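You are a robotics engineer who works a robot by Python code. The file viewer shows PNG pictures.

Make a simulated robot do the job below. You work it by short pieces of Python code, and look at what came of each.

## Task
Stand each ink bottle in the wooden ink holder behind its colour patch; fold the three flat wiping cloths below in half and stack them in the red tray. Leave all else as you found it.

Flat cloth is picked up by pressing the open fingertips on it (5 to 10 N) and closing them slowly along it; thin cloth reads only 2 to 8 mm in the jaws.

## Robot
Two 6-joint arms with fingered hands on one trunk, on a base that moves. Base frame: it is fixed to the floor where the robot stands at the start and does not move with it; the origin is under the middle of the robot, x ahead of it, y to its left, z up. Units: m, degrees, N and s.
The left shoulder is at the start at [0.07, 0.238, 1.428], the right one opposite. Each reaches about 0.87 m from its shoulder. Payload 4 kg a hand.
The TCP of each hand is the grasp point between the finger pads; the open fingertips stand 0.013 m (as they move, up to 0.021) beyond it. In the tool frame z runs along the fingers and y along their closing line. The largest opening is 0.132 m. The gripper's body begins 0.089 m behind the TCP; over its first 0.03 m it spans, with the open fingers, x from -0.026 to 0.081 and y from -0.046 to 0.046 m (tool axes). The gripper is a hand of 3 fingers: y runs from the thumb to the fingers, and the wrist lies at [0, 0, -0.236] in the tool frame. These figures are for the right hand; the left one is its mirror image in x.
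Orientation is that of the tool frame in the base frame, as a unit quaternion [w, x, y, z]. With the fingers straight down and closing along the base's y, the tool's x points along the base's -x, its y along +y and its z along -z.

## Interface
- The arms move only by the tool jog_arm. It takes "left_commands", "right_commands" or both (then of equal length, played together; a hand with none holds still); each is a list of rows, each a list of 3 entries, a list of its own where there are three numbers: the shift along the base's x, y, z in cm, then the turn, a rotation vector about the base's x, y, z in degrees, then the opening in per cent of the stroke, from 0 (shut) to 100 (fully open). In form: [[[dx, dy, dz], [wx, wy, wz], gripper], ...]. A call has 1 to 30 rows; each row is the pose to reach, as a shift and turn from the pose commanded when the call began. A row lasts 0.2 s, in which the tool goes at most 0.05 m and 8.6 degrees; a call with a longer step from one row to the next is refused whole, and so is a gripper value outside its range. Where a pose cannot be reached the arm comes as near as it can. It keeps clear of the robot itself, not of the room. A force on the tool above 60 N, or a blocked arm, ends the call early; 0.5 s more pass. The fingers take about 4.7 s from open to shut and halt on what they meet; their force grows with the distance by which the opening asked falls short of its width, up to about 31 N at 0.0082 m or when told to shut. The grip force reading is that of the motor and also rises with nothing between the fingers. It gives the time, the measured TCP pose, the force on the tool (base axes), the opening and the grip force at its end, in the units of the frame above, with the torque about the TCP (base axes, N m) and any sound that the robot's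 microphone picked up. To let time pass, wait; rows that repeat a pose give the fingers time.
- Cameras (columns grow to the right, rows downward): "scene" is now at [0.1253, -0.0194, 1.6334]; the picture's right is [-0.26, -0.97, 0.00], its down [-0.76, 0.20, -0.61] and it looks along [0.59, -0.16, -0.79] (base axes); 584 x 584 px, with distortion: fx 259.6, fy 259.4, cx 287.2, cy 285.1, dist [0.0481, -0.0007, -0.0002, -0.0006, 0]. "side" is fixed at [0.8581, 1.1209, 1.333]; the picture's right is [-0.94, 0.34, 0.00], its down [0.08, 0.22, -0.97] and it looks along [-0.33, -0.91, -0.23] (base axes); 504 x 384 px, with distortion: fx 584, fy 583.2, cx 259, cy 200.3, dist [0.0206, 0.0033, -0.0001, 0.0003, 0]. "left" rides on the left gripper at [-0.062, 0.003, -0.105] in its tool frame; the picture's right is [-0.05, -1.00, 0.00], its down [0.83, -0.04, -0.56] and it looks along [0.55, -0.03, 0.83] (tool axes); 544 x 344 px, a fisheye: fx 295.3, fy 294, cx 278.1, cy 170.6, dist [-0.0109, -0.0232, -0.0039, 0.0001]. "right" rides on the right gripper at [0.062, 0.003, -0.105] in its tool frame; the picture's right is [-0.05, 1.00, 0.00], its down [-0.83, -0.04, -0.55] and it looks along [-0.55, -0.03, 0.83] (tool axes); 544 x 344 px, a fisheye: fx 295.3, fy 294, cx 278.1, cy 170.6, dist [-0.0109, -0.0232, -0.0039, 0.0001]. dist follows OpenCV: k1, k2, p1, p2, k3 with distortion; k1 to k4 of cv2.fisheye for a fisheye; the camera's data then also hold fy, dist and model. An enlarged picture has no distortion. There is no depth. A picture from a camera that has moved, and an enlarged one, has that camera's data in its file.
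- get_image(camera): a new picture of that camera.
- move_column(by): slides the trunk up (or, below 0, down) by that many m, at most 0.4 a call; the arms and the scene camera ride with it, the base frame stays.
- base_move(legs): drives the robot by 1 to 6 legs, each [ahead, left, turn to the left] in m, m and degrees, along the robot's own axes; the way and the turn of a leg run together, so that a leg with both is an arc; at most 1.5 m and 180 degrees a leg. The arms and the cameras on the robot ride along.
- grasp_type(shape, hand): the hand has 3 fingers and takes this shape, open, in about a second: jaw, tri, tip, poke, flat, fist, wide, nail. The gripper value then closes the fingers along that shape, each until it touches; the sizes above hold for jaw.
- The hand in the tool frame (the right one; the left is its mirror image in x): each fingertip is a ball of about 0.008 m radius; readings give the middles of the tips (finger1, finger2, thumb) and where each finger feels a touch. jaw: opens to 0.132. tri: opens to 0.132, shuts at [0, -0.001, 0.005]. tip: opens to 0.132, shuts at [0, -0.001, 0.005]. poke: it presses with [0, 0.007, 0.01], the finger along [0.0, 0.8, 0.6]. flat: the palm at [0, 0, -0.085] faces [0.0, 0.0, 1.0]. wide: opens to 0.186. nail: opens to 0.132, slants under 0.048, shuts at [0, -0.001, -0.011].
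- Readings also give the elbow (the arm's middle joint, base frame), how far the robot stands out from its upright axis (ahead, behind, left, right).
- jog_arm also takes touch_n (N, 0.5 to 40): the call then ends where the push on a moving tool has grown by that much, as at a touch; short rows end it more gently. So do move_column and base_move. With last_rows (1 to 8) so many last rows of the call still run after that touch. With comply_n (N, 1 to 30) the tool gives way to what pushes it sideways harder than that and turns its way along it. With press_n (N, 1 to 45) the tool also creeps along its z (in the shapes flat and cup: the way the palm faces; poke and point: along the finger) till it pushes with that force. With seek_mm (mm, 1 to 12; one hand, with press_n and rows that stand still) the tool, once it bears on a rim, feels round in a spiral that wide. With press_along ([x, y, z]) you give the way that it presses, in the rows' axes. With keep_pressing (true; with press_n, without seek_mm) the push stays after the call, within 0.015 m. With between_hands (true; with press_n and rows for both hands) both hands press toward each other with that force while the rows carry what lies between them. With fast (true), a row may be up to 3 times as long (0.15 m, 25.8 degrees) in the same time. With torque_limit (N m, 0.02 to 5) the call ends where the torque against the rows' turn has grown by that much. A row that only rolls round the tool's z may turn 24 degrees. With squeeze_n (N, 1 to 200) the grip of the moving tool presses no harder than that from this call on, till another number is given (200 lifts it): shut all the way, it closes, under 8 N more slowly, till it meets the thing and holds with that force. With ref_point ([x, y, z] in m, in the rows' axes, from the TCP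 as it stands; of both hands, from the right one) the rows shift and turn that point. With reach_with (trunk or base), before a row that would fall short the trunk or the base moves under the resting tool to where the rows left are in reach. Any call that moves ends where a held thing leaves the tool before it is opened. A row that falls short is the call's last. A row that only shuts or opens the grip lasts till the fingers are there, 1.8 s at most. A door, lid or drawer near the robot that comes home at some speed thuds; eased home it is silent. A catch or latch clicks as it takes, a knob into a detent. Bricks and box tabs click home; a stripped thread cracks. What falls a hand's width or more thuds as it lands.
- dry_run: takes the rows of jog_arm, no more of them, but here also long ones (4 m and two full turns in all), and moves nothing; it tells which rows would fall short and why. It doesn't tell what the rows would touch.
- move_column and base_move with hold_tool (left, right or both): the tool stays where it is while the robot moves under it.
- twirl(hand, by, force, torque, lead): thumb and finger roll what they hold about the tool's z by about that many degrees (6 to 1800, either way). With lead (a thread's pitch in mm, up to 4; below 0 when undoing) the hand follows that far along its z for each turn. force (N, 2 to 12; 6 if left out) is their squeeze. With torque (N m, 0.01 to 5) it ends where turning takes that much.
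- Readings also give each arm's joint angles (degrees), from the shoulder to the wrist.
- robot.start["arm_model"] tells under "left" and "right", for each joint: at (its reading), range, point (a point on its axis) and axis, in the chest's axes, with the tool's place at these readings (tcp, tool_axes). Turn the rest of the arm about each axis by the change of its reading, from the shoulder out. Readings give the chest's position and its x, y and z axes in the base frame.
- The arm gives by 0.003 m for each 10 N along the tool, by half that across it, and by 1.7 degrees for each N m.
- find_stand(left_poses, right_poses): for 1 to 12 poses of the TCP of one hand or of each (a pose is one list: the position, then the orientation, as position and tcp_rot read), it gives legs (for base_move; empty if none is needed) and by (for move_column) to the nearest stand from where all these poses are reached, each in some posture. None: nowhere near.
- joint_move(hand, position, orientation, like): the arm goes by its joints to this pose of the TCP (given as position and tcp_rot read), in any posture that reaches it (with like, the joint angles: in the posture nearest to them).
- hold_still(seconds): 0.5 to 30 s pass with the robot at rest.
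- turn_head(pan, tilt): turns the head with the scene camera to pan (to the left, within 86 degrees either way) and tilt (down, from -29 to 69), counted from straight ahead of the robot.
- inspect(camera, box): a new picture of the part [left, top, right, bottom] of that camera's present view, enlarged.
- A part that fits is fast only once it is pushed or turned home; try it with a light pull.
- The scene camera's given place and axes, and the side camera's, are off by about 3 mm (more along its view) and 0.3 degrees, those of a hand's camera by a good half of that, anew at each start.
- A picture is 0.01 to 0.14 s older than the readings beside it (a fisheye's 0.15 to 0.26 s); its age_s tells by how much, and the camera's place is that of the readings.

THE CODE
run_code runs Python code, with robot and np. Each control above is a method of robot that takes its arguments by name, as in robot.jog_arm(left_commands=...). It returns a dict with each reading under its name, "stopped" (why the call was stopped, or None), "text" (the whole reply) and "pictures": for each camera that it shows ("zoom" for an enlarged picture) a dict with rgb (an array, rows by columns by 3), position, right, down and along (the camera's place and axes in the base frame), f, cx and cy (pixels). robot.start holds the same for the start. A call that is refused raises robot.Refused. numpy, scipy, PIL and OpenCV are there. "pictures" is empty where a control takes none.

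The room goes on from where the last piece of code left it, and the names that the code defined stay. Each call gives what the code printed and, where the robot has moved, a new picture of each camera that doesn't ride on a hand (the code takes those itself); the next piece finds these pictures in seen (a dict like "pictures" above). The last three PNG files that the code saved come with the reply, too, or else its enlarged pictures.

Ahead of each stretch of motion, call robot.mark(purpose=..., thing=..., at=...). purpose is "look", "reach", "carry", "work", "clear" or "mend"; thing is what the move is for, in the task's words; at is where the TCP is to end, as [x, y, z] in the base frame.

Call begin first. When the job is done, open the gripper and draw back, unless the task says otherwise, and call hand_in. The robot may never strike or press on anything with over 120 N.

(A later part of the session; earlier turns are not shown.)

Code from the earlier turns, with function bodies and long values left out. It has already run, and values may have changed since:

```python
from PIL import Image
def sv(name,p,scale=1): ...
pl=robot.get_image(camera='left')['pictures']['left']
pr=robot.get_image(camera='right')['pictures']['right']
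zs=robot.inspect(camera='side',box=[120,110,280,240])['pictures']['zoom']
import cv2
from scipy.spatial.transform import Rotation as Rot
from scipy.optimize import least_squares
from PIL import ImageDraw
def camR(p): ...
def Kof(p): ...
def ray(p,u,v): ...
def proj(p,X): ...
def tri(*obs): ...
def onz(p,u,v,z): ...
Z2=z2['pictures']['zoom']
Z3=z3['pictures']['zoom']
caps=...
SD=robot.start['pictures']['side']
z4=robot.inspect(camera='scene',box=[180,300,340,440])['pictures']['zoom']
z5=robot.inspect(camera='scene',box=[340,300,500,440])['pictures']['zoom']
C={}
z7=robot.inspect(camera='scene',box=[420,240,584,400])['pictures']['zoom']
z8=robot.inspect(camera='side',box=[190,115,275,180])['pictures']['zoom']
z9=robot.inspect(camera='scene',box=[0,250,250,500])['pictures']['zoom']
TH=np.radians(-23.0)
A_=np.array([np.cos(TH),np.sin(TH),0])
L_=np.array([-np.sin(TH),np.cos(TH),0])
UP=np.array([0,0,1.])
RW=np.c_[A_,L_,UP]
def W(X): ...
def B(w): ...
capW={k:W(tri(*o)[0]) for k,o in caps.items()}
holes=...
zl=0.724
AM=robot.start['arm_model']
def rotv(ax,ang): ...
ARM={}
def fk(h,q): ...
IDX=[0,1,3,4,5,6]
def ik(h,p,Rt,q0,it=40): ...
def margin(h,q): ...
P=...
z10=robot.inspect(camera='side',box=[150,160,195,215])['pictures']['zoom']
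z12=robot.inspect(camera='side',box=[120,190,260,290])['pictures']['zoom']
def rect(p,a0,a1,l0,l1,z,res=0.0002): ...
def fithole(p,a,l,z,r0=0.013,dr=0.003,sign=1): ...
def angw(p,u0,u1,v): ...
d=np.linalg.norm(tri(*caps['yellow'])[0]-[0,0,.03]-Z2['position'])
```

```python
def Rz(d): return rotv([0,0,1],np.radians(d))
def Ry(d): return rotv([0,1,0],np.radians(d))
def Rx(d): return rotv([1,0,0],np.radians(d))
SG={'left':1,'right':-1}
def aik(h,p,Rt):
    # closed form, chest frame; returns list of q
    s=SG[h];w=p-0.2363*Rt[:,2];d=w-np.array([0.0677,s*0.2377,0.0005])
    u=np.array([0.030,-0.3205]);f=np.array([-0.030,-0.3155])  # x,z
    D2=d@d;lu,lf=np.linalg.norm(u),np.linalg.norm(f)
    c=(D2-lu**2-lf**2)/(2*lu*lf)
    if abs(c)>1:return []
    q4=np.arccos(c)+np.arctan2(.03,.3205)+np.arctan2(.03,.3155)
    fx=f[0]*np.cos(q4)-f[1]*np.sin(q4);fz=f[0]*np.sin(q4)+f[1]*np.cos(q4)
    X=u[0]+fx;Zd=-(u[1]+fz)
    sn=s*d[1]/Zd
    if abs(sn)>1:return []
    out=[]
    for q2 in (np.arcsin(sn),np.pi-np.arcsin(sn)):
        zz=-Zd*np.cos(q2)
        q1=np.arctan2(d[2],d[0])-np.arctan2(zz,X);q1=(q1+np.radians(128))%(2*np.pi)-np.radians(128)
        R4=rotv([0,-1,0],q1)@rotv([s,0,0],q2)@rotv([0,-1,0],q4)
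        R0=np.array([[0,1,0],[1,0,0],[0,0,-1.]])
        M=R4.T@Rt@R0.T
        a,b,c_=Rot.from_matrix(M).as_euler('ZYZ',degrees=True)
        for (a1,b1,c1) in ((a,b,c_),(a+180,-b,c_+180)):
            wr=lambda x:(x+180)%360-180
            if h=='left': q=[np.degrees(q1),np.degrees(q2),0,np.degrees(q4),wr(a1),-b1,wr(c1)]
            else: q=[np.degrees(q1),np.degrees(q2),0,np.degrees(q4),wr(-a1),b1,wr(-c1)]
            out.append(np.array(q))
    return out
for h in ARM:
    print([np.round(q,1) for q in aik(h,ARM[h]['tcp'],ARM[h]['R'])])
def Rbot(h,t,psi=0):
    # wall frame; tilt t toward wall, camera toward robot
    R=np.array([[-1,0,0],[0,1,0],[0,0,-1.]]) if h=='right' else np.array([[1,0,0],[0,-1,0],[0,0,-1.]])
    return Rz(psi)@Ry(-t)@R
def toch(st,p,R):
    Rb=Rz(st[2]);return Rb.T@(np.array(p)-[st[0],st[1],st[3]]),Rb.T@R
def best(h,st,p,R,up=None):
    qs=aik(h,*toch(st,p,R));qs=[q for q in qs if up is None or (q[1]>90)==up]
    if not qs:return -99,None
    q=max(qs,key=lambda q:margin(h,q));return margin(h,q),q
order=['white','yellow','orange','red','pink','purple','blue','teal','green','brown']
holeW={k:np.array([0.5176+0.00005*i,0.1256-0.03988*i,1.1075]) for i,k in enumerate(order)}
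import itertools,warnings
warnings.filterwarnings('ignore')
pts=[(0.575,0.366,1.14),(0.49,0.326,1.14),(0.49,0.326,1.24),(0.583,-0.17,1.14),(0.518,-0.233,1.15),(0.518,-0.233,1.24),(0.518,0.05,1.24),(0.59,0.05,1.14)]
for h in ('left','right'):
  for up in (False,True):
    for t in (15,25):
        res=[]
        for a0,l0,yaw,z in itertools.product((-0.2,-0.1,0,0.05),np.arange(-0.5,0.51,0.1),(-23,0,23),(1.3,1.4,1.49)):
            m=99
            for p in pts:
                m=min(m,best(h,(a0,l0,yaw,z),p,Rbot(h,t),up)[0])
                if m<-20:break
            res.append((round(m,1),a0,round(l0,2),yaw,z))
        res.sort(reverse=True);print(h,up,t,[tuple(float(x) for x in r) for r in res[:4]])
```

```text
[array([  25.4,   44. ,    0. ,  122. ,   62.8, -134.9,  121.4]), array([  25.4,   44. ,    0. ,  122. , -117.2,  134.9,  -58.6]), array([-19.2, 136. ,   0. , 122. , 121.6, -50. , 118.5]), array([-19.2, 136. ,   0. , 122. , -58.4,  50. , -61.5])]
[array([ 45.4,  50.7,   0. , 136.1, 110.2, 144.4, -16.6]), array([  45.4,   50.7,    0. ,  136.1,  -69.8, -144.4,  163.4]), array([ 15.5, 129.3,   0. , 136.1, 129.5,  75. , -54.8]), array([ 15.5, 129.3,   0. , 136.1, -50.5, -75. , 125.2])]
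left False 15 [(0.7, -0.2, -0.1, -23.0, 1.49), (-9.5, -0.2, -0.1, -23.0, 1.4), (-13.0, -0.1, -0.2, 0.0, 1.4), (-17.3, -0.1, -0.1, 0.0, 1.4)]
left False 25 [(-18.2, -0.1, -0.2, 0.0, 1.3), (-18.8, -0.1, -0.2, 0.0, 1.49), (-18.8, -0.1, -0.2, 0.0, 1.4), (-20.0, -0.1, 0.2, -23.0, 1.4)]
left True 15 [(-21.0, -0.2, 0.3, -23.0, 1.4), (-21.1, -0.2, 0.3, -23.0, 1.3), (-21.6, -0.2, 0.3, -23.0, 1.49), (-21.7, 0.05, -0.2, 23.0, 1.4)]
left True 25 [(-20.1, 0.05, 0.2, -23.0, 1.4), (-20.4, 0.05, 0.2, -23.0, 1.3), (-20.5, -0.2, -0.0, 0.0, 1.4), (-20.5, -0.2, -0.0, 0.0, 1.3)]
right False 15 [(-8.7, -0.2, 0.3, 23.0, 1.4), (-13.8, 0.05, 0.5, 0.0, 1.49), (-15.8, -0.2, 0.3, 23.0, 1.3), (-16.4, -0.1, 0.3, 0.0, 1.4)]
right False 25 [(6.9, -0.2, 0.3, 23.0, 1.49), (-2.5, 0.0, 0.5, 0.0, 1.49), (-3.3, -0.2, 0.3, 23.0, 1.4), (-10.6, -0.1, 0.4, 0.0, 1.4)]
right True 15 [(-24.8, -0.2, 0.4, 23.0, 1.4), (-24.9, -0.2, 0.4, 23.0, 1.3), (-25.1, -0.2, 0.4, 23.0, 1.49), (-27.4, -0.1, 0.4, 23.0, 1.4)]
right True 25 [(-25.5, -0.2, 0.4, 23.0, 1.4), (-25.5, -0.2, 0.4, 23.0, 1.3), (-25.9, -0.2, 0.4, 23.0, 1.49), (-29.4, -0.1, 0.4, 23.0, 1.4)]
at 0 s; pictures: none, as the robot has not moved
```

```python
_aik=aik
def aik(h,p,Rt):
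    o=_aik(h,p,Rt)
    if h=='right':
        for q in o:q[5]*=-1
    return o
def showmap(h,R,dz,xs=np.arange(0.75,0.24,-0.05),ys=np.arange(0.7,-0.31,-0.05)):
    ys=ys*SG[h] if h=='left' else -ys[::-1]
    print('     '+''.join('%5d'%round(y*100) for y in ys))
    for x in xs:
        s='%5.2f'%x
        for y in ys:
            md,_=best(h,(0,0,0,0),(x,y,dz),R,False);mu,_=best(h,(0,0,0,0),(x,y,dz),R,True)
            s+=('  D%2d'%md if md>=0 and md>=mu else '  U%2d'%mu if mu>=0 else '    .')
        print(s)
for t in (10,20,30):
    for dz in (-0.345,-0.27):
        print('tilt',t,'dz',dz);showmap('left',Rbot('left',t),dz)
```

```text
0   -5  -10  -15  -20  -25  -30
 0.75    .    .    .    .    .    .    .    .    .    .    .    .    .    .    .    .    .    .    .    .    .
 0.70    .    .    .    .    .  D13  D27  D23  D21  D20  D19  D13  D 9  D 5    .    .    .    .    .    .    .
 0.65    .    .    .  D21  D23  D19  D15  D13  D11  D11  D11  D12  D 6  D 1    .    .    .    .    .    .    .
 0.60    .    .  D26  D20  D16  D12  D 9  D 7  D 5  D 4  D 4  D 6  D 2    .    .    .    .    .    .    .    .
 0.55    .  D25  D21  D17  D14  D10  D 6  D 3  D 0    .    .  D 1    .    .    .    .    .    .    .    .    .
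 0.50  D26  D24  D23  D21  D18  D13  D 7  D 1    .    .    .    .    .    .    .    .    .    .    .    .    .
 0.45  D29  D33  D36  D36  D31  U26  U15  D 3    .    .    .    .    .    .    .    .    .    .    .    .    .
 0.40    .    .    .    .    .    .  D20  U15    .    .    .    .    .    .    .    .    .    .    .    .    .
 0.35    .    .    .    .    .    .    .    .  D 3    .    .    .    .    .    .    .    .    .    .    .    .
 0.30    .    .    .    .    .    .    .    .    .    .    .    .    .    .    .    .    .    .    .    .    .
 0.25    .    .    .    .    .    .    .    .    .    .    .    .    .    .    .    .    .    .    .    .    .
tilt 10 dz -0.27
        70   65   60   55   50   45   40   35   30   25   20   15   10    5    0   -5  -10  -15  -20  -25  -30
 0.75    .    .    .    .    .    .    .    .    .    .    .    .    .    .    .    .    .    .    .    .    .
 0.70    .    .    .    .    .  D22  D16  D13  D11  D11  D11  D12  D 8  D 4  D 0    .    .    .    .    .    .
 0.65    .    .    .  D20  D13  D 9  D 6  D 3  D 2  D 1  D 1  D 2  D 4  D 0    .    .    .    .    .    .    .
 0.60    .    .  D16  D10  D 6  D 3    .    .    .    .    .    .    .    .    .    .    .    .    .    .    .
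 0.55    .  D15  U13  U13  U 9  U 4    .    .    .    .    .    .    .    .    .    .    .    .    .    .    .
 0.50  D17  U20  U26  U25  U21  U15  U 6    .    .    .    .    .    .    .    .    .    .    .    .    .    .
 0.45  U28  U43    .    .  U38  U31  U21  U 5    .    .    .    .    .    .    .    .    .    .    .    .    .
 0.40    .    .    .    .    .    .    .  U12    .    .    .    .    .    .    .    .    .    .    .    .    .
 0.35    .    .    .    .    .    .    .    .    .    .    .    .    .    .    .    .    .    .    .    .    .
 0.30    .    .    .    .    .    .    .    .    .    .    .    .    .    .    .    .    .    .    .    .    .
 0.25    .    .    .    .    .    .    .    .    .    .    .    .    .    .    .    .    .    .    .    .    .
tilt 20 dz -0.345
        70   65   60   55   50   45   40   35   30   25   20   15   10    5    0   -5  -10  -15  -20  -25  -30
 0.75    .    .    .    .    .    .  D21  D33  D29  D24  D19  D14  D 9    .    .    .    .    .    .    .    .
 0.70    .    .    .    .  D34  D32  D28  D26  D24  D24  D18  D12  D 7  D 2    .    .    .    .    .    .    .
 0.65    .    .  D26  D32  D28  D25  D22  D19  D17  D17  D17  D10  D 3    .    .    .    .    .    .    .    .
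 0.60    .  D33  D32  D28  D25  D22  D18  D15  D12  D11  D12  D 7    .    .    .    .    .    .    .    .    .
 0.55  D32  D34  D33  D31  D27  D23  D18  D13  D 9  D 7  D 7  D 3    .    .    .    .    .    .    .    .    .
 0.50  D37  D40  D42  D42  D37  D30  D22  D13  D 7  D 4  D 5    .    .    .    .    .    .    .    .    .    .
 0.45  D50    .    .    .    .    .  D22  D18  D 7  D 1  D 4    .    .    .    .    .    .    .    .    .    .
 0.40    .    .    .    .    .    .    .  D 9  D 6  D 1  D 1    .    .    .    .    .    .    .    .    .    .
 0.35    .    .    .    .    .    .    .    .    .    .    .    .    .    .    .    .    .    .    .    .    .
 0.30    .    .    .    .    .    .    .    .    .    .    .    .    .    .    .    .    .    .    .    .    .
 0.25    .    .    .    .    .    .    .    .    .    .    .    .    .    .    .    .    .    .    .    .    .
tilt 20 dz -0.27
        70   65   60   55   50   45   40   35   30   25   20   15   10    5    0   -5  -10  -15  -20  -25  -30
 0.75    .    .    .    .    .    .  D31  D27  D25  D24  D19  D14  D 9  D 5    .    .    .    .    .    .    .
 0.70    .    .    .  D20  D26  D22  D19  D16  D15  D14  D14  D12  D 6  D 1    .    .    .    .    .    .    .
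 0.65    .    .  D28  D22  D18  D15  D12  D 9  D 7  D 6  D 7  D 8  D 2    .    .    .    .    .    .    .    .
 0.60    .  D26  D22  D19  D16  D12  D 8  D 4  D 1  D 0  D 1  D 3    .    .    .    .    .    .    .    .    .
 0.55  D27  D25  D24  D22  D19  D14  D 8  D 2    .    .    .    .    .    .    .    .    .    .    .    .    .
 0.50  D29  U34  U42  U43  U38  U29  U17  D 3    .    .    .    .    .    .    .    .    .    .    .    .    .
 0.45    .    .    .    .    .    .  D18  U14    .    .    .    .    .    .    .    .    .    .    .    .    .
 0.40    .    .    .    .    .    .    .    .  D 1    .    .    .    .    .    .    .    .    .    .    .    .
 0.35    .    .    .    .    .    .    .    .    .    .    .    .    .    .    .    .    .    .    .    .    .
 0.30    .    .    .    .    .    .    .    .    .    .    .    .    .    .    .    .    .    .    .    .    .
 0.25    .    .    .    .    .    .    .    .    .    .    .    .    .    .    .    .    .    .    .    .    .
tilt 30 dz -0.345
        70   65   60   55   50   45   40   35   30   25   20   15   10    5    0   -5  -10  -15  -20  -25  -30
 0.75    .    .    .    .  D14  D37  D40  D35  D29  D24  D18  D13  D 8  D 3    .    .    .    .    .    .    .
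 0.70    .    .    .  D38  D41  D38  D35  D33  D31  D24  D17  D11  D 5    .    .    .    .    .    .    .    .
 0.65    .  D18  D44  D41  D38  D34  D31  D28  D26  D25  D16  D 8  D 1    .    .    .    .    .    .    .    .
 0.60  D18  D44  D43  D41  D38  D34  D30  D25  D22  D21  D15  D 4    .    .    .    .    .    .    .    .    .
 0.55  D46  D48  D50  D49  D45  D39  D32  D25  D20  D17  D12    .    .    .    .    .    .    .    .    .    .
 0.50  D54  D58  D43    .  D38  D31  D26  D22  D19  D15  D 9    .    .    .    .    .    .    .    .    .    .
 0.45    .    .    .    .    .    .    .  D13  D10  D 9  D 4    .    .    .    .    .    .    .    .    .    .
 0.40    .    .    .    .    .    .    .    .  D 1  D 0    .    .    .    .    .    .    .    .    .    .    .
 0.35    .    .    .    .    .    .    .    .    .    .    .    .    .    .    .    .    .    .    .    .    .
 0.30    .    .    .    .    .    .    .    .    .    .    .    .    .    .    .    .    .    .    .    .    .
 0.25    .    .    .    .    .    .    .    .    .    .    .    .    .    .    .    .    .    .    .    .    .
tilt 30 dz -0.27
        70   65   60   55   50   45   40   35   30   25   20   15   10    5    0   -5  -10  -15  -20  -25  -30
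 0.75    .    .    .    .  D32  D36  D33  D31  D29  D24  D18  D12  D 7  D 2    .    .    .    .    .    .    .
 0.70    .    .  D25  D36  D32  D28  D25  D23  D21  D20  D17  D10  D 3    .    .    .    .    .    .    .    .
 0.65    .  D33  D34  D31  D28  D25  D21  D18  D15  D14  D14  D 7    .    .    .    .    .    .    .    .    .
 0.60  D33  D35  D34  D33  D29  D25  D20  D15  D11  D 9  D 9  D 3    .    .    .    .    .    .    .    .    .
 0.55  D38  D41  D44  D43  D39  D32  D23  D14  D 8  D 4  D 5    .    .    .    .    .    .    .    .    .    .
 0.50  D53    .    .    .    .    .  D21  D17  D 7  D 1  D 3    .    .    .    .    .    .    .    .    .    .
 0.45    .    .    .    .    .    .    .  D 8  D 5    .  D 0    .    .    .    .    .    .    .    .    .    .
 0.40    .    .    .    .    .    .    .    .    .    .    .    .    .    .    .    .    .    .    .    .    .
 0.35    .    .    .    .    .    .    .    .    .    .    .    .    .    .    .    .    .    .    .    .    .
 0.30    .    .    .    .    .    .    .    .    .    .    .    .    .    .    .    .    .    .    .    .    .
 0.25    .    .    .    .    .    .    .    .    .    .    .    .    .    .    .    .    .    .    .    .    .
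at 0 s; pictures: none, as the robot has not moved
```

```python
def rect2(p,a0,a1,l0,l1,z,res):
    aa=np.arange(a1,a0,-res);ll=np.arange(l1,l0,-res)
    LL,AA=np.meshgrid(ll,aa);X=np.c_[AA.ravel(),LL.ravel(),np.full(AA.size,z)]@RW.T
    uv=proj(p,X).astype(np.float32);bad=((X-p['position'])@p['along'])<0.02;uv[bad]=-10
    uv=uv.reshape(AA.shape+(2,))
    return cv2.remap(p['rgb'],uv[...,0],uv[...,1],cv2.INTER_CUBIC)
def grid(img,a1,l1,res,step,col=(255,255,0)):
    img=np.ascontiguousarray(img).copy();H,Wd=img.shape[:2]
    ov=img.copy()
    for a in np.arange(np.floor(a1/step)*step,a1-H*res,-step):
        y=int(round((a1-a)/res));cv2.line(ov,(0,y),(Wd,y),col,1);cv2.putText(img,'%.2f'%a,(2,y-2),0,0.4,(255,255,255),1);cv2.putText(ov,'%.2f'%a,(2,y-2),0,0.4,(255,255,255),1)
    for l in np.arange(np.floor(l1/step)*step,l1-Wd*res,-step):
        x=int(round((l1-l)/res));cv2.line(ov,(x,0),(x,H),col,1);cv2.putText(img,'%.2f'%l,(x+2,12),0,0.4,(255,255,255),1);cv2.putText(ov,'%.2f'%l,(x+2,12),0,0.4,(255,255,255),1)
    return cv2.addWeighted(img,0.7,ov,0.3,0)
sv('a.png',grid(rect2(pl,-1.6,0.7,-1.5,1.2,0,0.003),0.7,1.2,0.003,0.2))
sv('b.png',SD,2)
```

```text
at 0 s; pictures: a.png, b.png
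```

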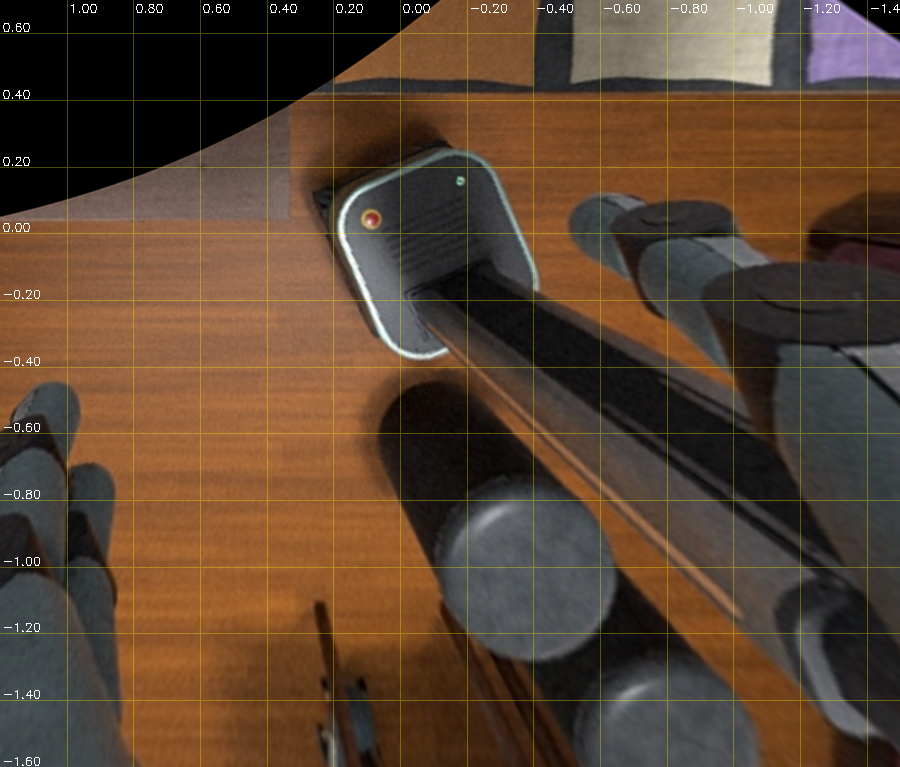

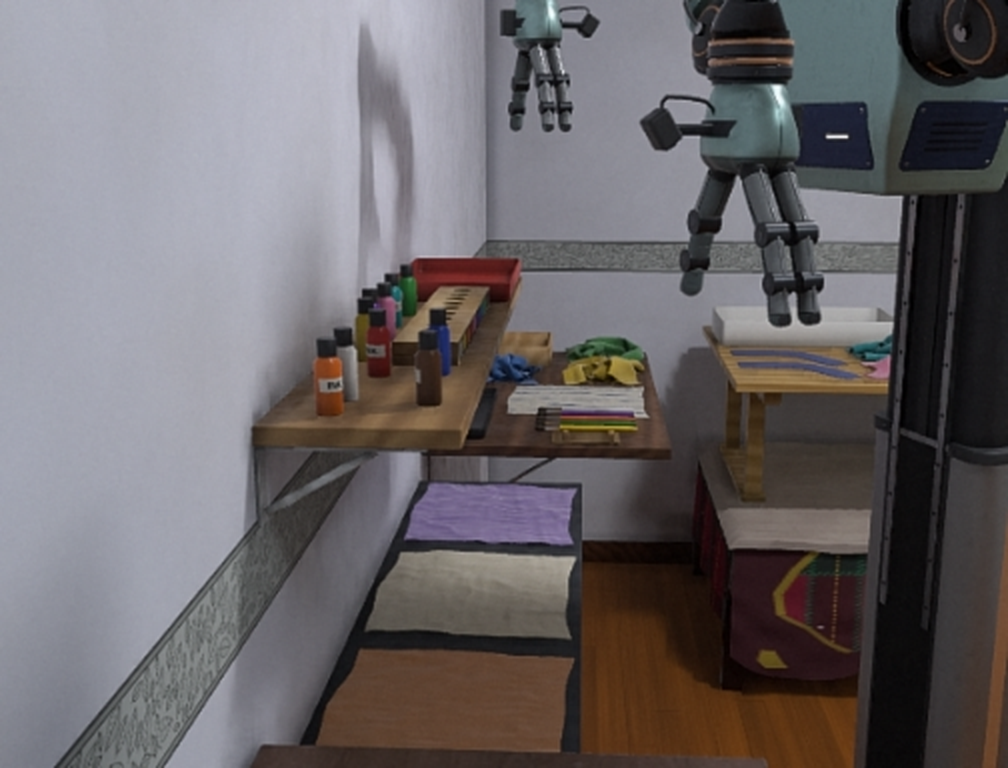

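```python
import time
pts=[(0.575,0.366,1.14),(0.575,0.366,1.18),(0.49,0.326,1.14),(0.49,0.326,1.225),(0.583,-0.17,1.14),(0.518,-0.233,1.15),(0.518,-0.233,1.225),(0.518,0.05,1.225),(0.518,0.2,1.225),(0.59,0.05,1.14)]
def score(h,st,t,pts,psis=(-20,0,20)):
    m=99
    for p in pts:
        mm=-99
        for psi in psis:
            v,q=best(h,st,p,Rbot(h,t,psi),False)
            if q is not None: v=min(v,(q[3]-25))
            mm=max(mm,v)
        m=min(m,mm)
        if m<-3:return m
    return m
for h,ls,yaws in (('right',(0.2,0.25,0.3,0.35,0.4,0.45),(0,12,23,35,45)),('left',(-0.3,-0.25,-0.2,-0.15,-0.1,0),(-35,-23,-12,0))):
  for t in (15,20,25):
    res=[]
    for a0,l0,yaw in itertools.product((-0.2,-0.15,-0.1,-0.05),ls,yaws):
        res.append((round(score(h,(a0,l0,yaw,1.49),t,pts),1),a0,l0,yaw))
    res.sort(reverse=True);print(h,t,[tuple(float(x) for x in r) for r in res[:5]])
print('desk',W(tri((z7,252,383),(SD,428/2,450/2))[0]),tri((z7,252,383),(SD,428/2,450/2))[1])
def onl(p,u,v,l):
    o,d=ray(p,u,v);o=W(o);d=W(d);return o+d*(l-o[1])/d[1]
def ona(p,u,v,a):
    o,d=ray(p,u,v);o=W(o);d=W(d);return o+d*(a-o[0])/d[0]
X=W(tri((z7,252,383),(SD,428/2,450/2))[0]);print('desk front',onl(SD,671/2,451/2,X[1]))
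print('bracket',ona(z12,35,278,0.63),onl(z12,335,138,0.39),onl(z12,248,145,0.39),onl(z12,48,250,0.39))
```

```text
right 15 [(0.7, -0.15, 0.3, 12.0), (-3.0, -0.15, 0.45, 23.0), (-3.4, -0.1, 0.25, 23.0), (-3.4, -0.15, 0.45, 12.0), (-3.6, -0.15, 0.3, 23.0)]
right 20 [(6.8, -0.2, 0.25, 23.0), (5.5, -0.2, 0.3, 23.0), (3.8, -0.15, 0.3, 12.0), (3.5, -0.15, 0.35, 12.0), (-1.2, -0.1, 0.4, 12.0)]
right 25 [(10.6, -0.2, 0.25, 23.0), (9.1, -0.2, 0.3, 23.0), (7.6, -0.15, 0.35, 12.0), (7.5, -0.2, 0.35, 23.0), (6.6, -0.15, 0.4, 12.0)]
left 15 [(3.4, -0.2, -0.1, -23.0), (0.7, -0.15, -0.15, -12.0), (-0.4, -0.1, -0.2, -12.0), (-1.3, -0.15, -0.1, -12.0), (-2.8, -0.15, 0.0, -23.0)]
left 20 [(9.0, -0.2, -0.1, -23.0), (0.9, -0.15, -0.15, -12.0), (-1.9, -0.15, -0.2, -12.0), (-2.9, -0.15, -0.1, -12.0), (-4.6, -0.2, -0.1, -12.0)]
left 25 [(5.0, -0.15, -0.2, -12.0), (-0.4, -0.15, -0.15, -12.0), (-3.0, -0.1, -0.15, 0.0), (-3.0, -0.2, -0.15, -35.0), (-3.2, -0.15, -0.1, -12.0)]
desk [ 0.6181 -0.5984  0.7747] [0.0019, 0.0019]
desk front [ 0.192  -0.5984  0.7784]
bracket [0.63   0.4112 0.9877] [0.4849 0.39   1.0546] [0.5275 0.39   1.0504] [0.6289 0.39   0.9948]
at 0 s; pictures: none, as the robot has not moved
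```

```python
pts=[(0.575,0.366,1.14),(0.575,0.366,1.2),(0.49,0.326,1.14),(0.49,0.326,1.23),(0.583,-0.17,1.14),(0.518,-0.233,1.15),(0.518,-0.2,1.235),(0.518,0.05,1.235),(0.518,0.2,1.235),(0.59,0.05,1.14)]
res=[]
for a0,l0,yaw in itertools.product((-0.22,-0.2,-0.18,-0.16),(0.22,0.25,0.28,0.31),(15,19,23,27)):
    res.append((round(score('right',(a0,l0,yaw,1.488),20,pts,(0,10,20)),1),a0,l0,yaw))
res.sort(reverse=True);print([tuple(float(x) for x in r) for r in res[:8]])
st=(-0.2,0.27,23,1.488)
for p in pts:
    print(p)
    for psi in (-15,0,15):
        m,q=best('right',st,p,Rbot('right',20,psi),False);print('   ',psi,round(m),None if q is None else np.round(q))
q0=np.array(robot.start['right_joint angles'])
for p in [(0.50,0.27,1.25),(0.45,0.1,1.28),(0.4,0.0,1.3)]:
  m,q1=best('right',st,p,Rbot('right',20,0),False);print(p,m,q1)
  for s in np.linspace(0,1,9):
    x,R,P,_=fk('right',q0+(q1-q0)*s);T=lambda v:Rz(st[2])@v+[st[0],st[1],st[3]]
    print('  ',T(x),T(P[5]),T(P[3]))
```

```text
[(6.9, -0.22, 0.25, 27.0), (6.3, -0.2, 0.28, 19.0), (6.0, -0.22, 0.28, 27.0), (5.3, -0.18, 0.28, 15.0), (5.3, -0.2, 0.25, 23.0), (5.2, -0.2, 0.28, 23.0), (4.8, -0.18, 0.31, 15.0), (4.2, -0.18, 0.25, 19.0)]
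(0.575, 0.366, 1.14)
    -15 16 [ 68.  -7.   0.  21. -17. -75. -44.]
    0 18 [ 61.  -5.   0.  35. -12. -78. -62.]
    15 20 [ 58.  -3.   0.  41.  -6. -79. -79.]
(0.575, 0.366, 1.2)
    -15 16 [ 68.  -7.   0.  33. -16. -86. -47.]
    0 18 [ 63.  -5.   0.  42. -12. -87. -64.]
    15 19 [ 61.  -4.   0.  47.  -5. -88. -80.]
(0.49, 0.326, 1.14)
    -15 14 [ 40.  -9.   0.  74. -21. -98. -53.]
    0 16 [ 37.  -7.   0.  78. -14. -97. -68.]
    15 18 [ 36.  -4.   0.  80.  -7. -97. -82.]
(0.49, 0.326, 1.23)
    -15 6 [  47.  -10.    0.   78.  -22. -109.  -56.]
    0 6 [  45.   -7.    0.   82.  -15. -109.  -70.]
    15 6 [  44.   -5.    0.   84.   -7. -109.  -83.]
(0.583, -0.17, 1.14)
    -15 38 [ 40.  49.   0.  47.  34. -77. -84.]
    0 39 [  41.   51.    0.   43.   40.  -76. -102.]
    15 33 [  46.   51.    0.   35.   43.  -76. -123.]
(0.518, -0.233, 1.15)
    -15 42 [ 14.  67.   0.  62.  59. -73. -77.]
    0 44 [ 15.  68.   0.  58.  66. -71. -97.]
    15 41 [  20.   66.    0.   52.   69.  -74. -118.]
(0.518, -0.2, 1.235)
    -15 33 [ 17.  73.   0.  72.  61. -82. -70.]
    0 36 [ 15.  75.   0.  69.  70. -79. -87.]
    15 34 [  19.   74.    0.   64.   73.  -81. -107.]
(0.518, 0.05, 1.235)
    -15 5 [  35.   35.    0.   92.   22. -110.  -57.]
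    0 9 [  33.   39.    0.   92.   32. -106.  -69.]
    15 12 [  32.   43.    0.   91.   40. -103.  -82.]
(0.518, 0.2, 1.235)
    -15 2 [  44.    9.    0.   86.   -5. -113.  -60.]
    0 4 [  42.   12.    0.   88.    4. -111.  -72.]
    15 5 [  41.   16.    0.   89.   13. -110.  -84.]
(0.59, 0.05, 1.14)
    -15 26 [ 41.  27.   0.  64.  13. -89. -65.]
    0 27 [ 40.  30.   0.  65.  20. -88. -80.]
    15 29 [ 40.  32.   0.  63.  28. -86. -96.]
(0.5, 0.27, 1.25) 1.720924528353052 [  44.9994    0.6612    0.       87.0306   -7.7197 -113.2791  -71.6178]
   [0.2132 0.0915 1.3944] [0.2119 0.0907 1.6307] [ 0.0285 -0.1603  1.6926]
   [0.2781 0.2116 1.4605] [0.2421 0.0586 1.637 ] [ 0.0579 -0.1986  1.6181]
   [0.3474 0.2523 1.5913] [0.2754 0.0303 1.6283] [ 0.0904 -0.2104  1.5372]
   [0.4263 0.1952 1.7039] [0.3116 0.0135 1.6056] [ 0.124  -0.1948  1.4576]
   [0.5138 0.0868 1.7261] [0.349  0.0157 1.5724] [ 0.1553 -0.1531  1.3867]
   [0.5936 0.0069 1.6389] [0.3843 0.0422 1.5351] [ 0.1808 -0.0891  1.3306]
   [0.6345 0.017  1.4839] [0.4122 0.0953 1.5012] [ 0.1965 -0.0088  1.2937]
   [0.6061 0.122  1.334 ] [0.4262 0.1732 1.4784] [0.1988 0.0807 1.278 ]
   [0.5004 0.2701 1.2509] [0.4192 0.2699 1.4728] [0.185  0.1712 1.2834]
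(0.45, 0.1, 1.28) -5.798775321796171 [  32.2189   35.7152    0.      109.8006   31.8727 -120.7988  -59.5162]
   [0.2132 0.0915 1.3944] [0.2119 0.0907 1.6307] [ 0.0285 -0.1603  1.6926]
   [0.2507 0.2167 1.4457] [0.2305 0.071  1.6306] [ 0.0509 -0.1901  1.6395]
   [0.3047 0.2744 1.5606] [0.2503 0.0534 1.6242] [ 0.0742 -0.2066  1.5817]
   [0.3795 0.2422 1.6693] [0.2712 0.0402 1.6117] [ 0.0975 -0.2092  1.5218]
   [0.4652 0.1494 1.7064] [0.2929 0.0333 1.5939] [ 0.1201 -0.1977  1.4627]
   [0.5377 0.0564 1.6471] [0.3147 0.0347 1.5722] [ 0.1407 -0.1726  1.4071]
   [0.5678 0.0152 1.5176] [0.3355 0.0457 1.5483] [ 0.1583 -0.1351  1.3575]
   [0.5367 0.0395 1.377 ] [0.3541 0.0674 1.5243] [ 0.1717 -0.0869  1.3161]
   [0.4503 0.1001 1.2808] [0.3691 0.0999 1.5027] [ 0.1796 -0.0304  1.2845]
(0.4, 0.0, 1.3) -99 None
Traceback (most recent call last):
  File "code12", line 16, in <module>
    x,R,P,_=fk('right',q0+(q1-q0)*s);T=lambda v:Rz(st[2])@v+[st[0],st[1],st[3]]
                           ~~^~~
TypeError: unsupported operand type(s) for -: 'NoneType' and 'float'
at 0 s; pictures: none, as the robot has not moved
```

```python
def q2R(q): return Rot.from_quat([q[1],q[2],q[3],q[0]]).as_matrix()
def R2q(R):
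    x=Rot.from_matrix(R).as_quat();return [float(x[3]),float(x[0]),float(x[1]),float(x[2])]
S=dict(robot.start)
def upd(r,show=True,hands=('right',)):
    global S
    S.update({k:v for k,v in r.items() if k!='pictures'})
    if show:
        print('t',r.get('t'),'stopped',r.get('stopped'))
        for h in hands:
            print(' ',h,'W',W(S[h+'_position']),'F',W(S[h+'_wrist_force']).round(1),'w',S[h+'_width'],'gf',S[h+'_grasp_force'],'q',S[h+'_joint angles'])
    return r
def pose(h): return W(S[h+'_position']),RW.T@q2R(S[h+'_tcp_rot'])
def stand():
    c=W(S['chest position']);ax=RW.T@np.array(S['chest axes'][0]);return (c[0],c[1],np.degrees(np.arctan2(ax[1],ax[0])),c[2])
def mark(purpose,thing,w): robot.mark(purpose=purpose,thing=thing,at=[round(float(x),4) for x in B(w)])
def goto_base(a,l,yaw):
    x,y,hd=S['robot x, y, heading'];t=B([a,l,0]);d=Rz(-hd)@(t-[x,y,0]);turn=yaw-23-hd
    return [float(d[0]),float(d[1]),float(turn)]
leg=goto_base(-0.205,0.265,23.3);print(leg)
mark('reach','white ink bottle',[0.571,0.314,1.142])
r=upd(robot.base_move(legs=[[leg[0],leg[1],0]]));print(r['text'])
r=upd(robot.move_column(by=0.06));print(stand(),S['trunk travel left (down, up)'])
```

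```text
[-0.08254834882716278, 0.327070371073721, 7.216449660063518e-16]
t 2.7 stopped None
  right W [0.2135 0.087  1.3334] F [0.1 0.  0.3] w 0.132 gf 0.2 q [15.3, 129.6, 0.0, 136.0, -50.4, 74.9, 125.0]
t: 2.7
left_position: [0.3261, 0.6835, 1.2083]
left_tcp_rot: [0.0, 0.0, 1.0, -0.003]
left_wrist_force: [-0.3, -0.3, 0.0]
left_moment: [0.05, -0.04, -0.02]
left_width: 0.132
left_grasp_force: 0.0
left_shape: jaw
left_fingertips: [[-0.0113, 0.0739, 0.0046], [0.0127, 0.0737, 0.0045], [0.0004, -0.0755, 0.0037]]
left_joint angles: [-19.4, 136.2, 0.0, 121.9, -58.1, 49.9, -61.7]
left_elbow: [0.091, 0.78, 1.636]
right_position: [0.2305, -0.0033, 1.3334]
right_tcp_rot: [0.001, -0.001, 1.0, -0.001]
right_wrist_force: [0.1, 0.0, 0.3]
right_moment: [0.0, 0.03, 0.02]
right_width: 0.132
right_grasp_force: 0.2
right_shape: jaw
right_fingertips: [[0.012, 0.0742, 0.0055], [-0.0119, 0.074, 0.0059], [-0.0005, -0.0751, 0.0044]]
right_joint angles: [15.3, 129.6, 0.0, 136.0, -50.4, 74.9, 125.0]
right_elbow: [-0.038, -0.164, 1.633]
trunk travel left (down, up): [-0.874, 0.066]
robot x, y, heading: [-0.084, 0.3195, -0.2]
stands out: [0.5, 0.25, 0.54, 0.56]
chest position: [-0.0822, 0.3224, 1.4279]
chest axes: [[1.0, 0.0012, -0.001], [-0.0012, 1.0, -0.0014], [0.001, 0.0014, 1.0]]
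head pan, tilt: [-14.9, 52.0]
t 4.0 stopped None
  right W [0.2158 0.0854 1.3916] F [-0.1  0.1  0.2] w 0.132 gf 0.0 q [15.2, 129.4, 0.0, 136.0, -50.6, 74.9, 125.1]
(np.float64(-0.19909552870664013), np.float64(0.26301564677604916), np.float64(23.063025332044184), np.float64(1.4879)) [-0.934, 0.006]
at 4 s; pictures: scene, side
```

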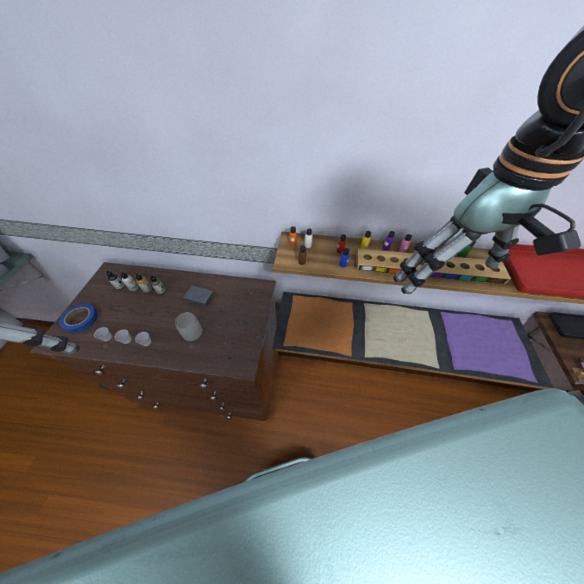

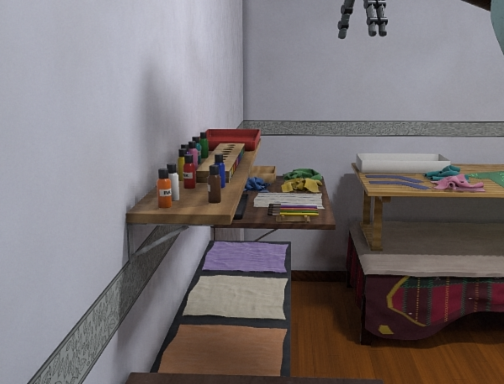

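```python
def overlay(p,ptsW,scale=2,col=(0,255,0),r=3):
    im=Image.fromarray(p['rgb']).resize((p['rgb'].shape[1]*scale,p['rgb'].shape[0]*scale),Image.LANCZOS);d=ImageDraw.Draw(im)
    for w in ptsW:
        u,v=(proj(p,B(w))+0.5)*scale-0.5;d.line([u-r,v,u+r,v],fill=col);d.line([u,v-r,u,v+r],fill=col)
    return im
zz=robot.inspect(camera='scene',box=[280,200,420,300])['pictures']['zoom']
overlay(zz,list(capW.values())+list(holeW.values())).save('a.png')
st=stand()
for p,t in [((0.44,0.22,1.25),45),((0.44,0.2,1.27),40),((0.46,0.22,1.25),40)]:
    print(p,t,best('right',st,p,Rbot('right',t),False))
p0,R0=pose('right');R1=Rbot('right',20)
row=[list(B(np.array([0.55,0.314,1.2])-p0)*100),list(np.degrees(B(Rot.from_matrix(R1@R0.T).as_rotvec()))),100]
print(robot.dry_run(right_commands=[row])['text'])
```

```text
(0.44, 0.22, 1.25) 45 (np.float64(18.152517751680293), array([ 17.7112,  -4.3358,   0.    , 122.7964, -20.1548, -96.8475, -77.692 ]))
(0.44, 0.2, 1.27) 40 (np.float64(6.858572940363999), array([  23.3486,    3.6343,    0.    ,  122.6146,  -11.648 , -108.1414,  -74.6928]))
(0.46, 0.22, 1.25) 40 (np.float64(12.801144465560341), array([  23.9163,    0.158 ,    0.    ,  116.3461,  -14.7719, -102.1989,  -75.086 ]))
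right hand would fall short: row 1 (row 1: joint 2 at its end (1 is at the shoulder); short by 0.382 m and 26.0 degrees; another posture of the arm reaches the last pose; with reach_with the robot looks for a place from which the rows are in reach)
right fingertips at the last pose, as now bent (base frame): [[0.647, 0.146, 1.193], [0.668, 0.138, 1.201], [0.599, 0.005, 1.198]]
at 4 s; pictures: scene, side, a.png
```

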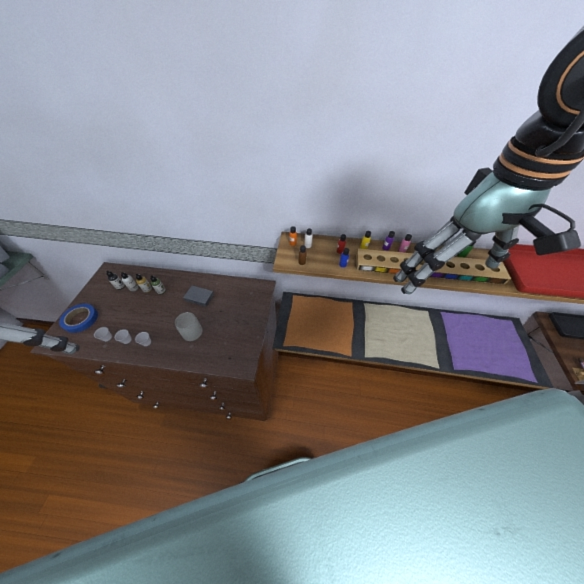

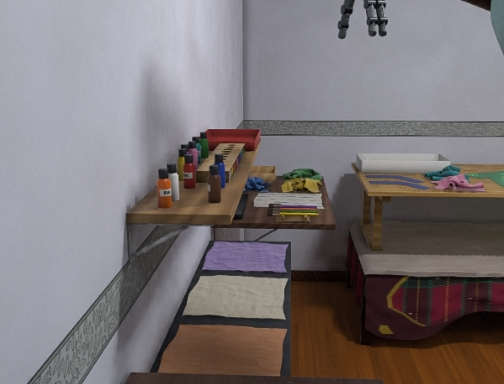

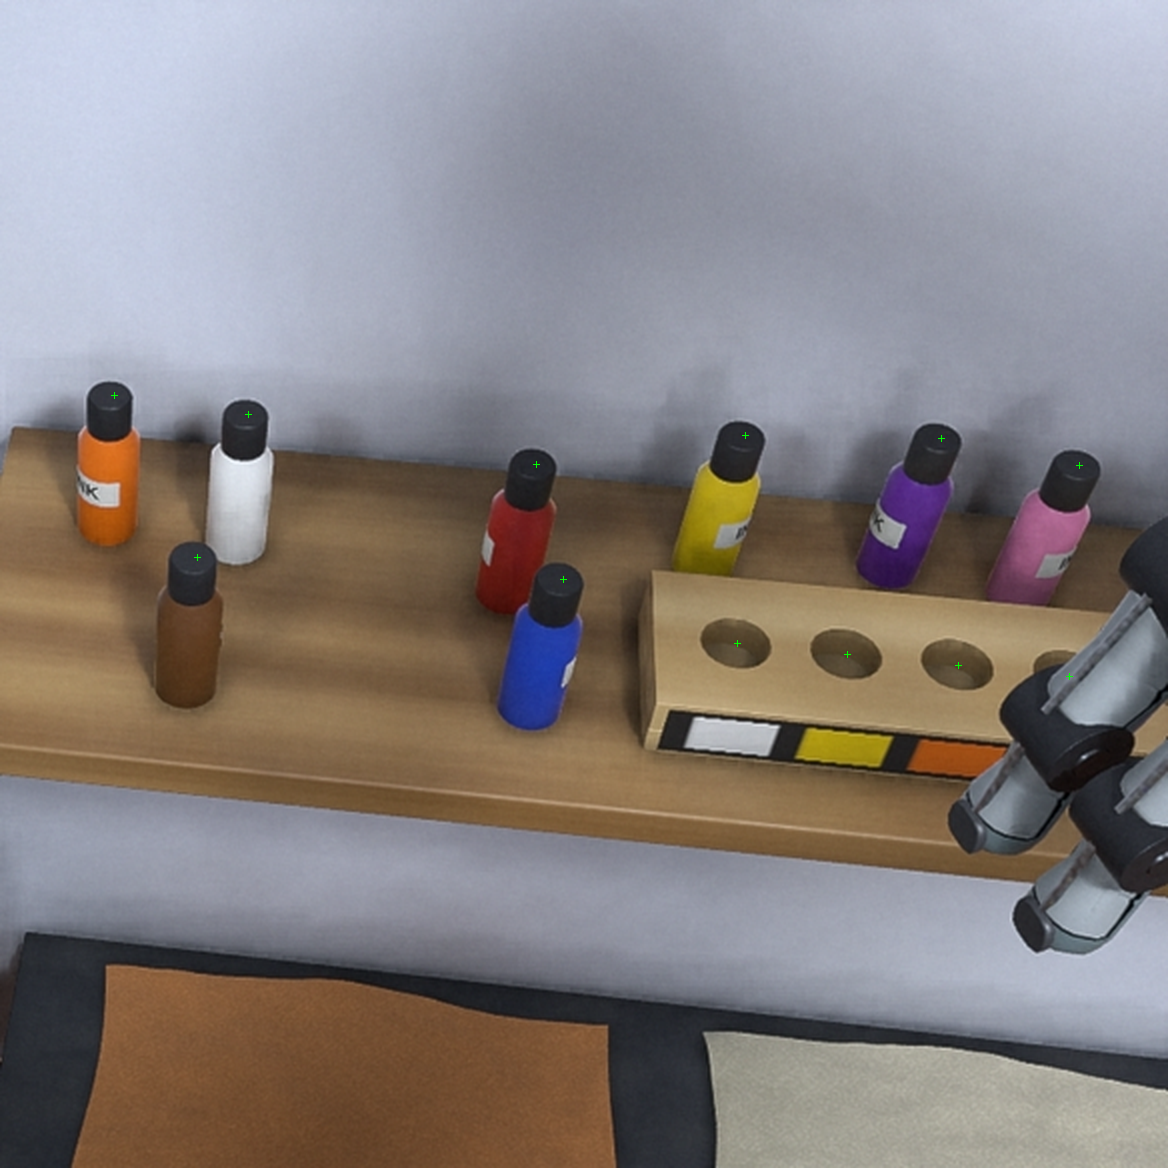

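```python
p=np.array([0.44,0.22,1.25]);R=Rbot('right',42);m,q=best('right',stand(),p,R,False);print(m,q)
mark('reach','white ink bottle',[0.571,0.314,1.142])
r=upd(robot.joint_move(hand='right',position=[float(x) for x in B(p)],orientation=R2q(RW@R),like=[float(x) for x in q]));print(r['text'])
P=robot.get_image(camera='right')['pictures']['right']
overlay(P,list(capW.values())+list(holeW.values())).save('a.png')
```

```text
14.117454381829234 [  20.0009   -3.0605    0.      121.4035  -18.4189 -100.8825  -77.1212]
Traceback (most recent call last):
  File "code15", line 4, in <module>
    r=upd(robot.joint_move(hand='right',position=[float(x) for x in B(p)],orientation=R2q(RW@R),like=[float(x) for x in q]));print(r['text'])
          ~~~~~~~~~~~~~~~~^^^^^^^^^^^^^^^^^^^^^^^^^^^^^^^^^^^^^^^^^^^^^^^^^^^^^^^^^^^^^^^^^^^^^^^^^^^^^^^^^^^^^^^^^^^^^^^^^
Refused: it found no way there; nothing moved
at 4 s; pictures: scene, side
```

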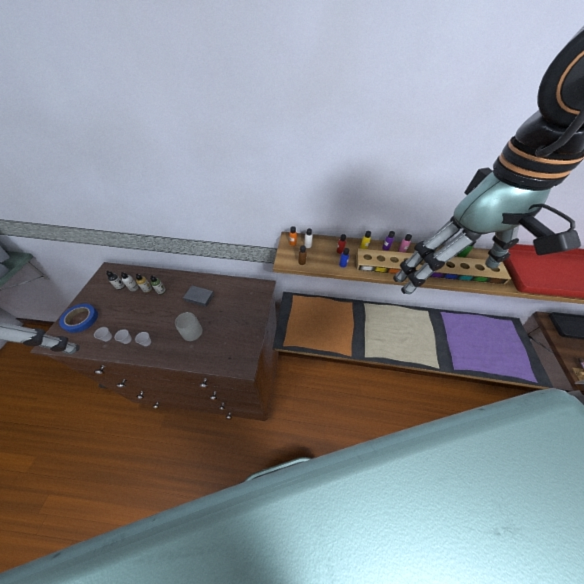

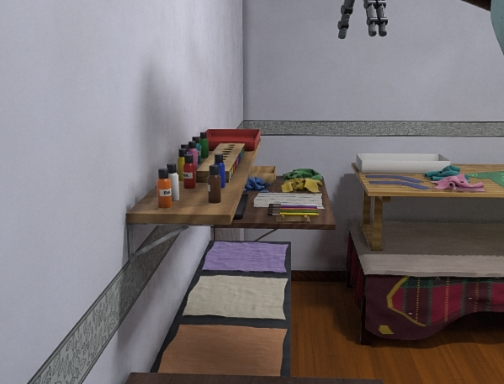

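```python
from scipy.optimize import minimize
def fkW(h,q,st):
    x,R,P,_=fk(h,q);Rb=Rz(st[2]);t=np.array([st[0],st[1],st[3]])
    return Rb@x+t,Rb@R,P@Rb.T+t
def seg(h,qa,qb,st,n=9):
    o=[fkW(h,qa+(qb-qa)*s,st) for s in np.linspace(0,1,n)]
    X=np.array([a[0] for a in o]);d=X[-1]-X[0];t=np.clip((X-X[0])@d/(d@d+1e-9),0,1)
    dev=np.linalg.norm(X-X[0]-t[:,None]*d,axis=1).max();sink=min(X[0,2],X[-1,2])-X[:,2].min()
    rot=sum(Rot.from_matrix(o[i+1][1]@o[i][1].T).magnitude() for i in range(n-1))
    return X,dev,sink,np.linalg.norm(np.diff(X,axis=0),axis=1).sum(),rot
st=stand();qa=np.array(S['right_joint angles']);h='right'
for pe,te in (((0.55,0.30,1.21),22),((0.5,0.27,1.23),30),((0.44,0.22,1.25),42)):
    m,qb=best(h,st,pe,Rbot(h,te),False)
    def cost(v):
        qm=np.insert(v,2,0);c=0
        for a,b in ((qa,qm),(qm,qb)):
            X,dev,sink,ln,rot=seg(h,a,b,st)
            c+=ln+0.05*rot+0.001*np.abs(b-a).max()+20*max(0,dev-0.12)+20*max(0,sink-0.02)+20*max(0,X[:,0].max()-max(0.5,pe[0]+0.003))
        return c+0.05*max(0,6-margin(h,qm))
    bs=min((minimize(cost,np.array(v0,float),method='Powell',options=dict(maxfev=900,xtol=0.5,ftol=1e-3)) for v0 in ([5,75,136,-35,0,25],[-10,60,130,-50,-20,0])),key=lambda s:s.fun)
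    qm=np.insert(bs.x,2,0);print(pe,round(m,1),bs.fun,qm.round(),qb.round())
    for a,b in ((qa,qm),(qm,qb)):
        X,*o=seg(h,a,b,st);print(np.round(o,3));print(X.T.round(3))
```

```text
(0.55, 0.3, 1.21) 16.7 1.5473076709359657 [ -13.  -17.    0.  114. -130.  -21.   33.] [ 50.  -2.   0.  69. -10. -98. -69.]
[0.116 0.    0.426 3.044]
[[0.214 0.266 0.31  0.351 0.389 0.42  0.437 0.434 0.41 ]
 [0.085 0.155 0.218 0.262 0.281 0.277 0.26  0.238 0.222]
 [1.393 1.372 1.37  1.379 1.387 1.382 1.36  1.325 1.285]]
[0.096 0.02  0.3   1.961]
[[0.41  0.444 0.479 0.512 0.54  0.559 0.568 0.565 0.551]
 [0.222 0.203 0.187 0.18  0.186 0.203 0.231 0.265 0.3  ]
 [1.285 1.286 1.273 1.252 1.226 1.204 1.191 1.192 1.211]]
(0.5, 0.27, 1.23) 11.8 1.3083555608541233 [-51. -14.   0. 134. -89.  15.  14.] [  36.   -3.    0.   95.  -15. -103.  -73.]
[0.12  0.    0.405 2.903]
[[0.214 0.214 0.202 0.19  0.187 0.196 0.213 0.228 0.227]
 [0.085 0.146 0.206 0.259 0.297 0.316 0.312 0.285 0.239]
 [1.393 1.339 1.302 1.283 1.275 1.268 1.251 1.22  1.175]]
[0.099 0.012 0.38  1.698]
[[0.227 0.294 0.351 0.4   0.441 0.474 0.495 0.505 0.5  ]
 [0.239 0.213 0.19  0.177 0.177 0.19  0.213 0.242 0.27 ]
 [1.175 1.183 1.182 1.174 1.166 1.163 1.171 1.193 1.231]]
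(0.44, 0.22, 1.25) 14.1 1.1063308125665472 [-33.  27.   0. 137. -39.   2.  23.] [  20.   -3.    0.  121.  -18. -101.  -77.]
[0.12  0.    0.382 2.674]
[[0.214 0.205 0.193 0.186 0.191 0.211 0.241 0.273 0.297]
 [0.085 0.15  0.21  0.259 0.294 0.31  0.308 0.288 0.254]
 [1.393 1.358 1.344 1.346 1.357 1.366 1.365 1.345 1.305]]
[0.076 0.002 0.291 1.879]
[[0.297 0.356 0.401 0.434 0.455 0.466 0.467 0.458 0.44 ]
 [0.254 0.223 0.193 0.168 0.153 0.152 0.164 0.188 0.22 ]
 [1.305 1.308 1.305 1.297 1.284 1.269 1.256 1.249 1.251]]
at 4 s; pictures: none, as the robot has not moved
```

```python
def jmove_q(h,q,show=True):
    x,R,_=fkW(h,np.array(q,float),stand())
    return upd(robot.joint_move(hand=h,position=[float(v) for v in B(x)],orientation=R2q(RW@R),like=[float(v) for v in q]),show,(h,))
qm=np.array([-31,30,0,135,-38,-12,14.])
m,qb=best('right',stand(),(0.47,0.26,1.245),Rbot('right',36),False);print(m,qb)
for a,b in ((qa,qm),(qm,qb)):
    X,*o=seg('right',a,b,stand());print(np.round(o,3));print(X.T.round(3))
jmove_q('right',qm)
jmove_q('right',qb)
P=robot.get_image(camera='right')['pictures']['right']
overlay(P,list(capW.values())+list(holeW.values())).save('a.png')
```

```text
12.4779312237427 [  29.361    -6.1915    0.      107.8392  -19.9799 -102.5221  -76.0035]
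[0.157 0.    0.434 2.75 ]
[[0.214 0.211 0.207 0.21  0.227 0.258 0.295 0.328 0.345]
 [0.085 0.155 0.219 0.268 0.298 0.306 0.293 0.261 0.217]
 [1.393 1.362 1.353 1.36  1.373 1.379 1.368 1.333 1.276]]
[0.124 0.019 0.31  1.715]
[[0.345 0.398 0.438 0.467 0.485 0.495 0.496 0.488 0.47 ]
 [0.217 0.184 0.155 0.138 0.134 0.147 0.174 0.214 0.26 ]
 [1.276 1.274 1.268 1.257 1.244 1.233 1.227 1.231 1.246]]
Traceback (most recent call last):
  File "code17", line 9, in <module>
    jmove_q('right',qm)
    ~~~~~~~^^^^^^^^^^^^
  File "code17", line 4, in jmove_q
    return upd(robot.joint_move(hand=h,position=[float(v) for v in B(x)],orientation=R2q(RW@R),like=[float(v) for v in q]),show,(h,))
               ~~~~~~~~~~~~~~~~^^^^^^^^^^^^^^^^^^^^^^^^^^^^^^^^^^^^^^^^^^^^^^^^^^^^^^^^^^^^^^^^^^^^^^^^^^^^^^^^^^^^^^^^^^^
Refused: it found no way there; nothing moved
at 4 s; pictures: scene, side
```

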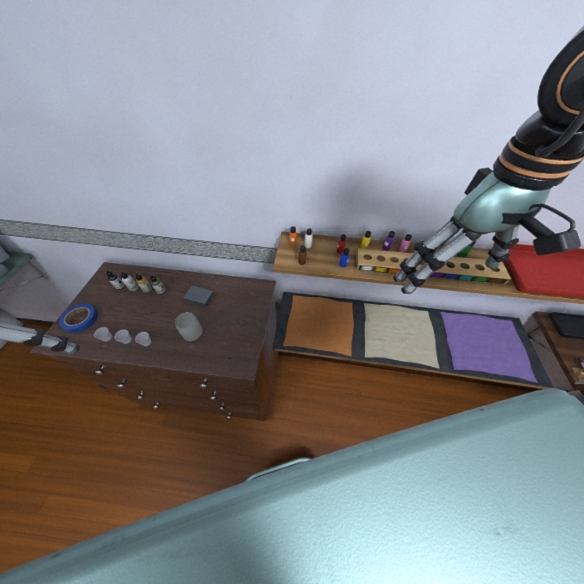

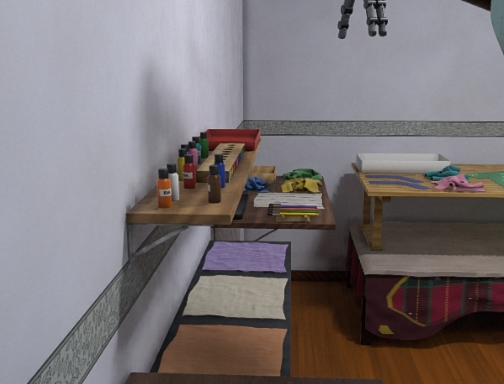

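```python
def rows_from(poses,grips,p0,R0):
    out=[]
    for (p,R),g in zip(poses,grips):
        out.append([[float(x) for x in B(np.array(p)-p0)*100],[float(x) for x in np.degrees(B(Rot.from_matrix(R@R0.T).as_rotvec()))],float(np.clip(g,0,100))])
    return out
def jpath(h,qs,n,st):
    out=[]
    for a,b in zip(qs[:-1],qs[1:]):
        for s in np.linspace(0,1,n+1)[1:]:
            x,R,_=fkW(h,np.array(a)+(np.array(b)-np.array(a))*s,st);out.append((x,R))
    return out
p0,R0=pose('right')
ps=jpath('right',[qa,qm],20,stand())
print(robot.dry_run(right_commands=rows_from(ps,[100]*len(ps),p0,R0))['text'])
for i,s in enumerate(np.linspace(0,1,21)[1:]): print(i+1,(qa+(qm-qa)*s).round())
```

```text
right hand would fall short: row 8, 9, 10, 11, 12, 13, 14, 15, 16, 17, 18, 19, 20 (row 8: the arm can't take that pose from this posture; short by 0.015 m and 7.0 degrees; another posture of the arm reaches the last pose; with reach_with the robot looks for a place from which the rows are in reach)
right fingertips at the last pose, as now bent (base frame): [[0.391, 0.129, 1.318], [0.392, 0.113, 1.336], [0.417, 0.012, 1.228]]
1 [ 13. 124.   0. 136. -50.  71. 120.]
2 [ 11. 119.   0. 136. -49.  66. 114.]
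3 [  8. 114.   0. 136. -49.  62. 108.]
4 [  6. 110.   0. 136. -48.  58. 103.]
5 [  4. 105.   0. 136. -47.  53.  97.]
6 [  1. 100.   0. 136. -47.  49.  92.]
7 [ -1.  95.   0. 136. -46.  44.  86.]
8 [ -3.  90.   0. 136. -46.  40.  81.]
9 [ -6.  85.   0. 136. -45.  36.  75.]
10 [ -8.  80.   0. 136. -44.  31.  70.]
11 [-10.  75.   0. 135. -44.  27.  64.]
12 [-13.  70.   0. 135. -43.  23.  58.]
13 [-15.  65.   0. 135. -42.  18.  53.]
14 [-17.  60.   0. 135. -42.  14.  47.]
15 [-19.  55.   0. 135. -41.  10.  42.]
16 [-22.  50.   0. 135. -41.   5.  36.]
17 [-24.  45.   0. 135. -40.   1.  31.]
18 [-26.  40.   0. 135. -39.  -3.  25.]
19 [-29.  35.   0. 135. -39.  -8.  20.]
20 [-31.  30.   0. 135. -38. -12.  14.]
at 4 s; pictures: scene, side
```

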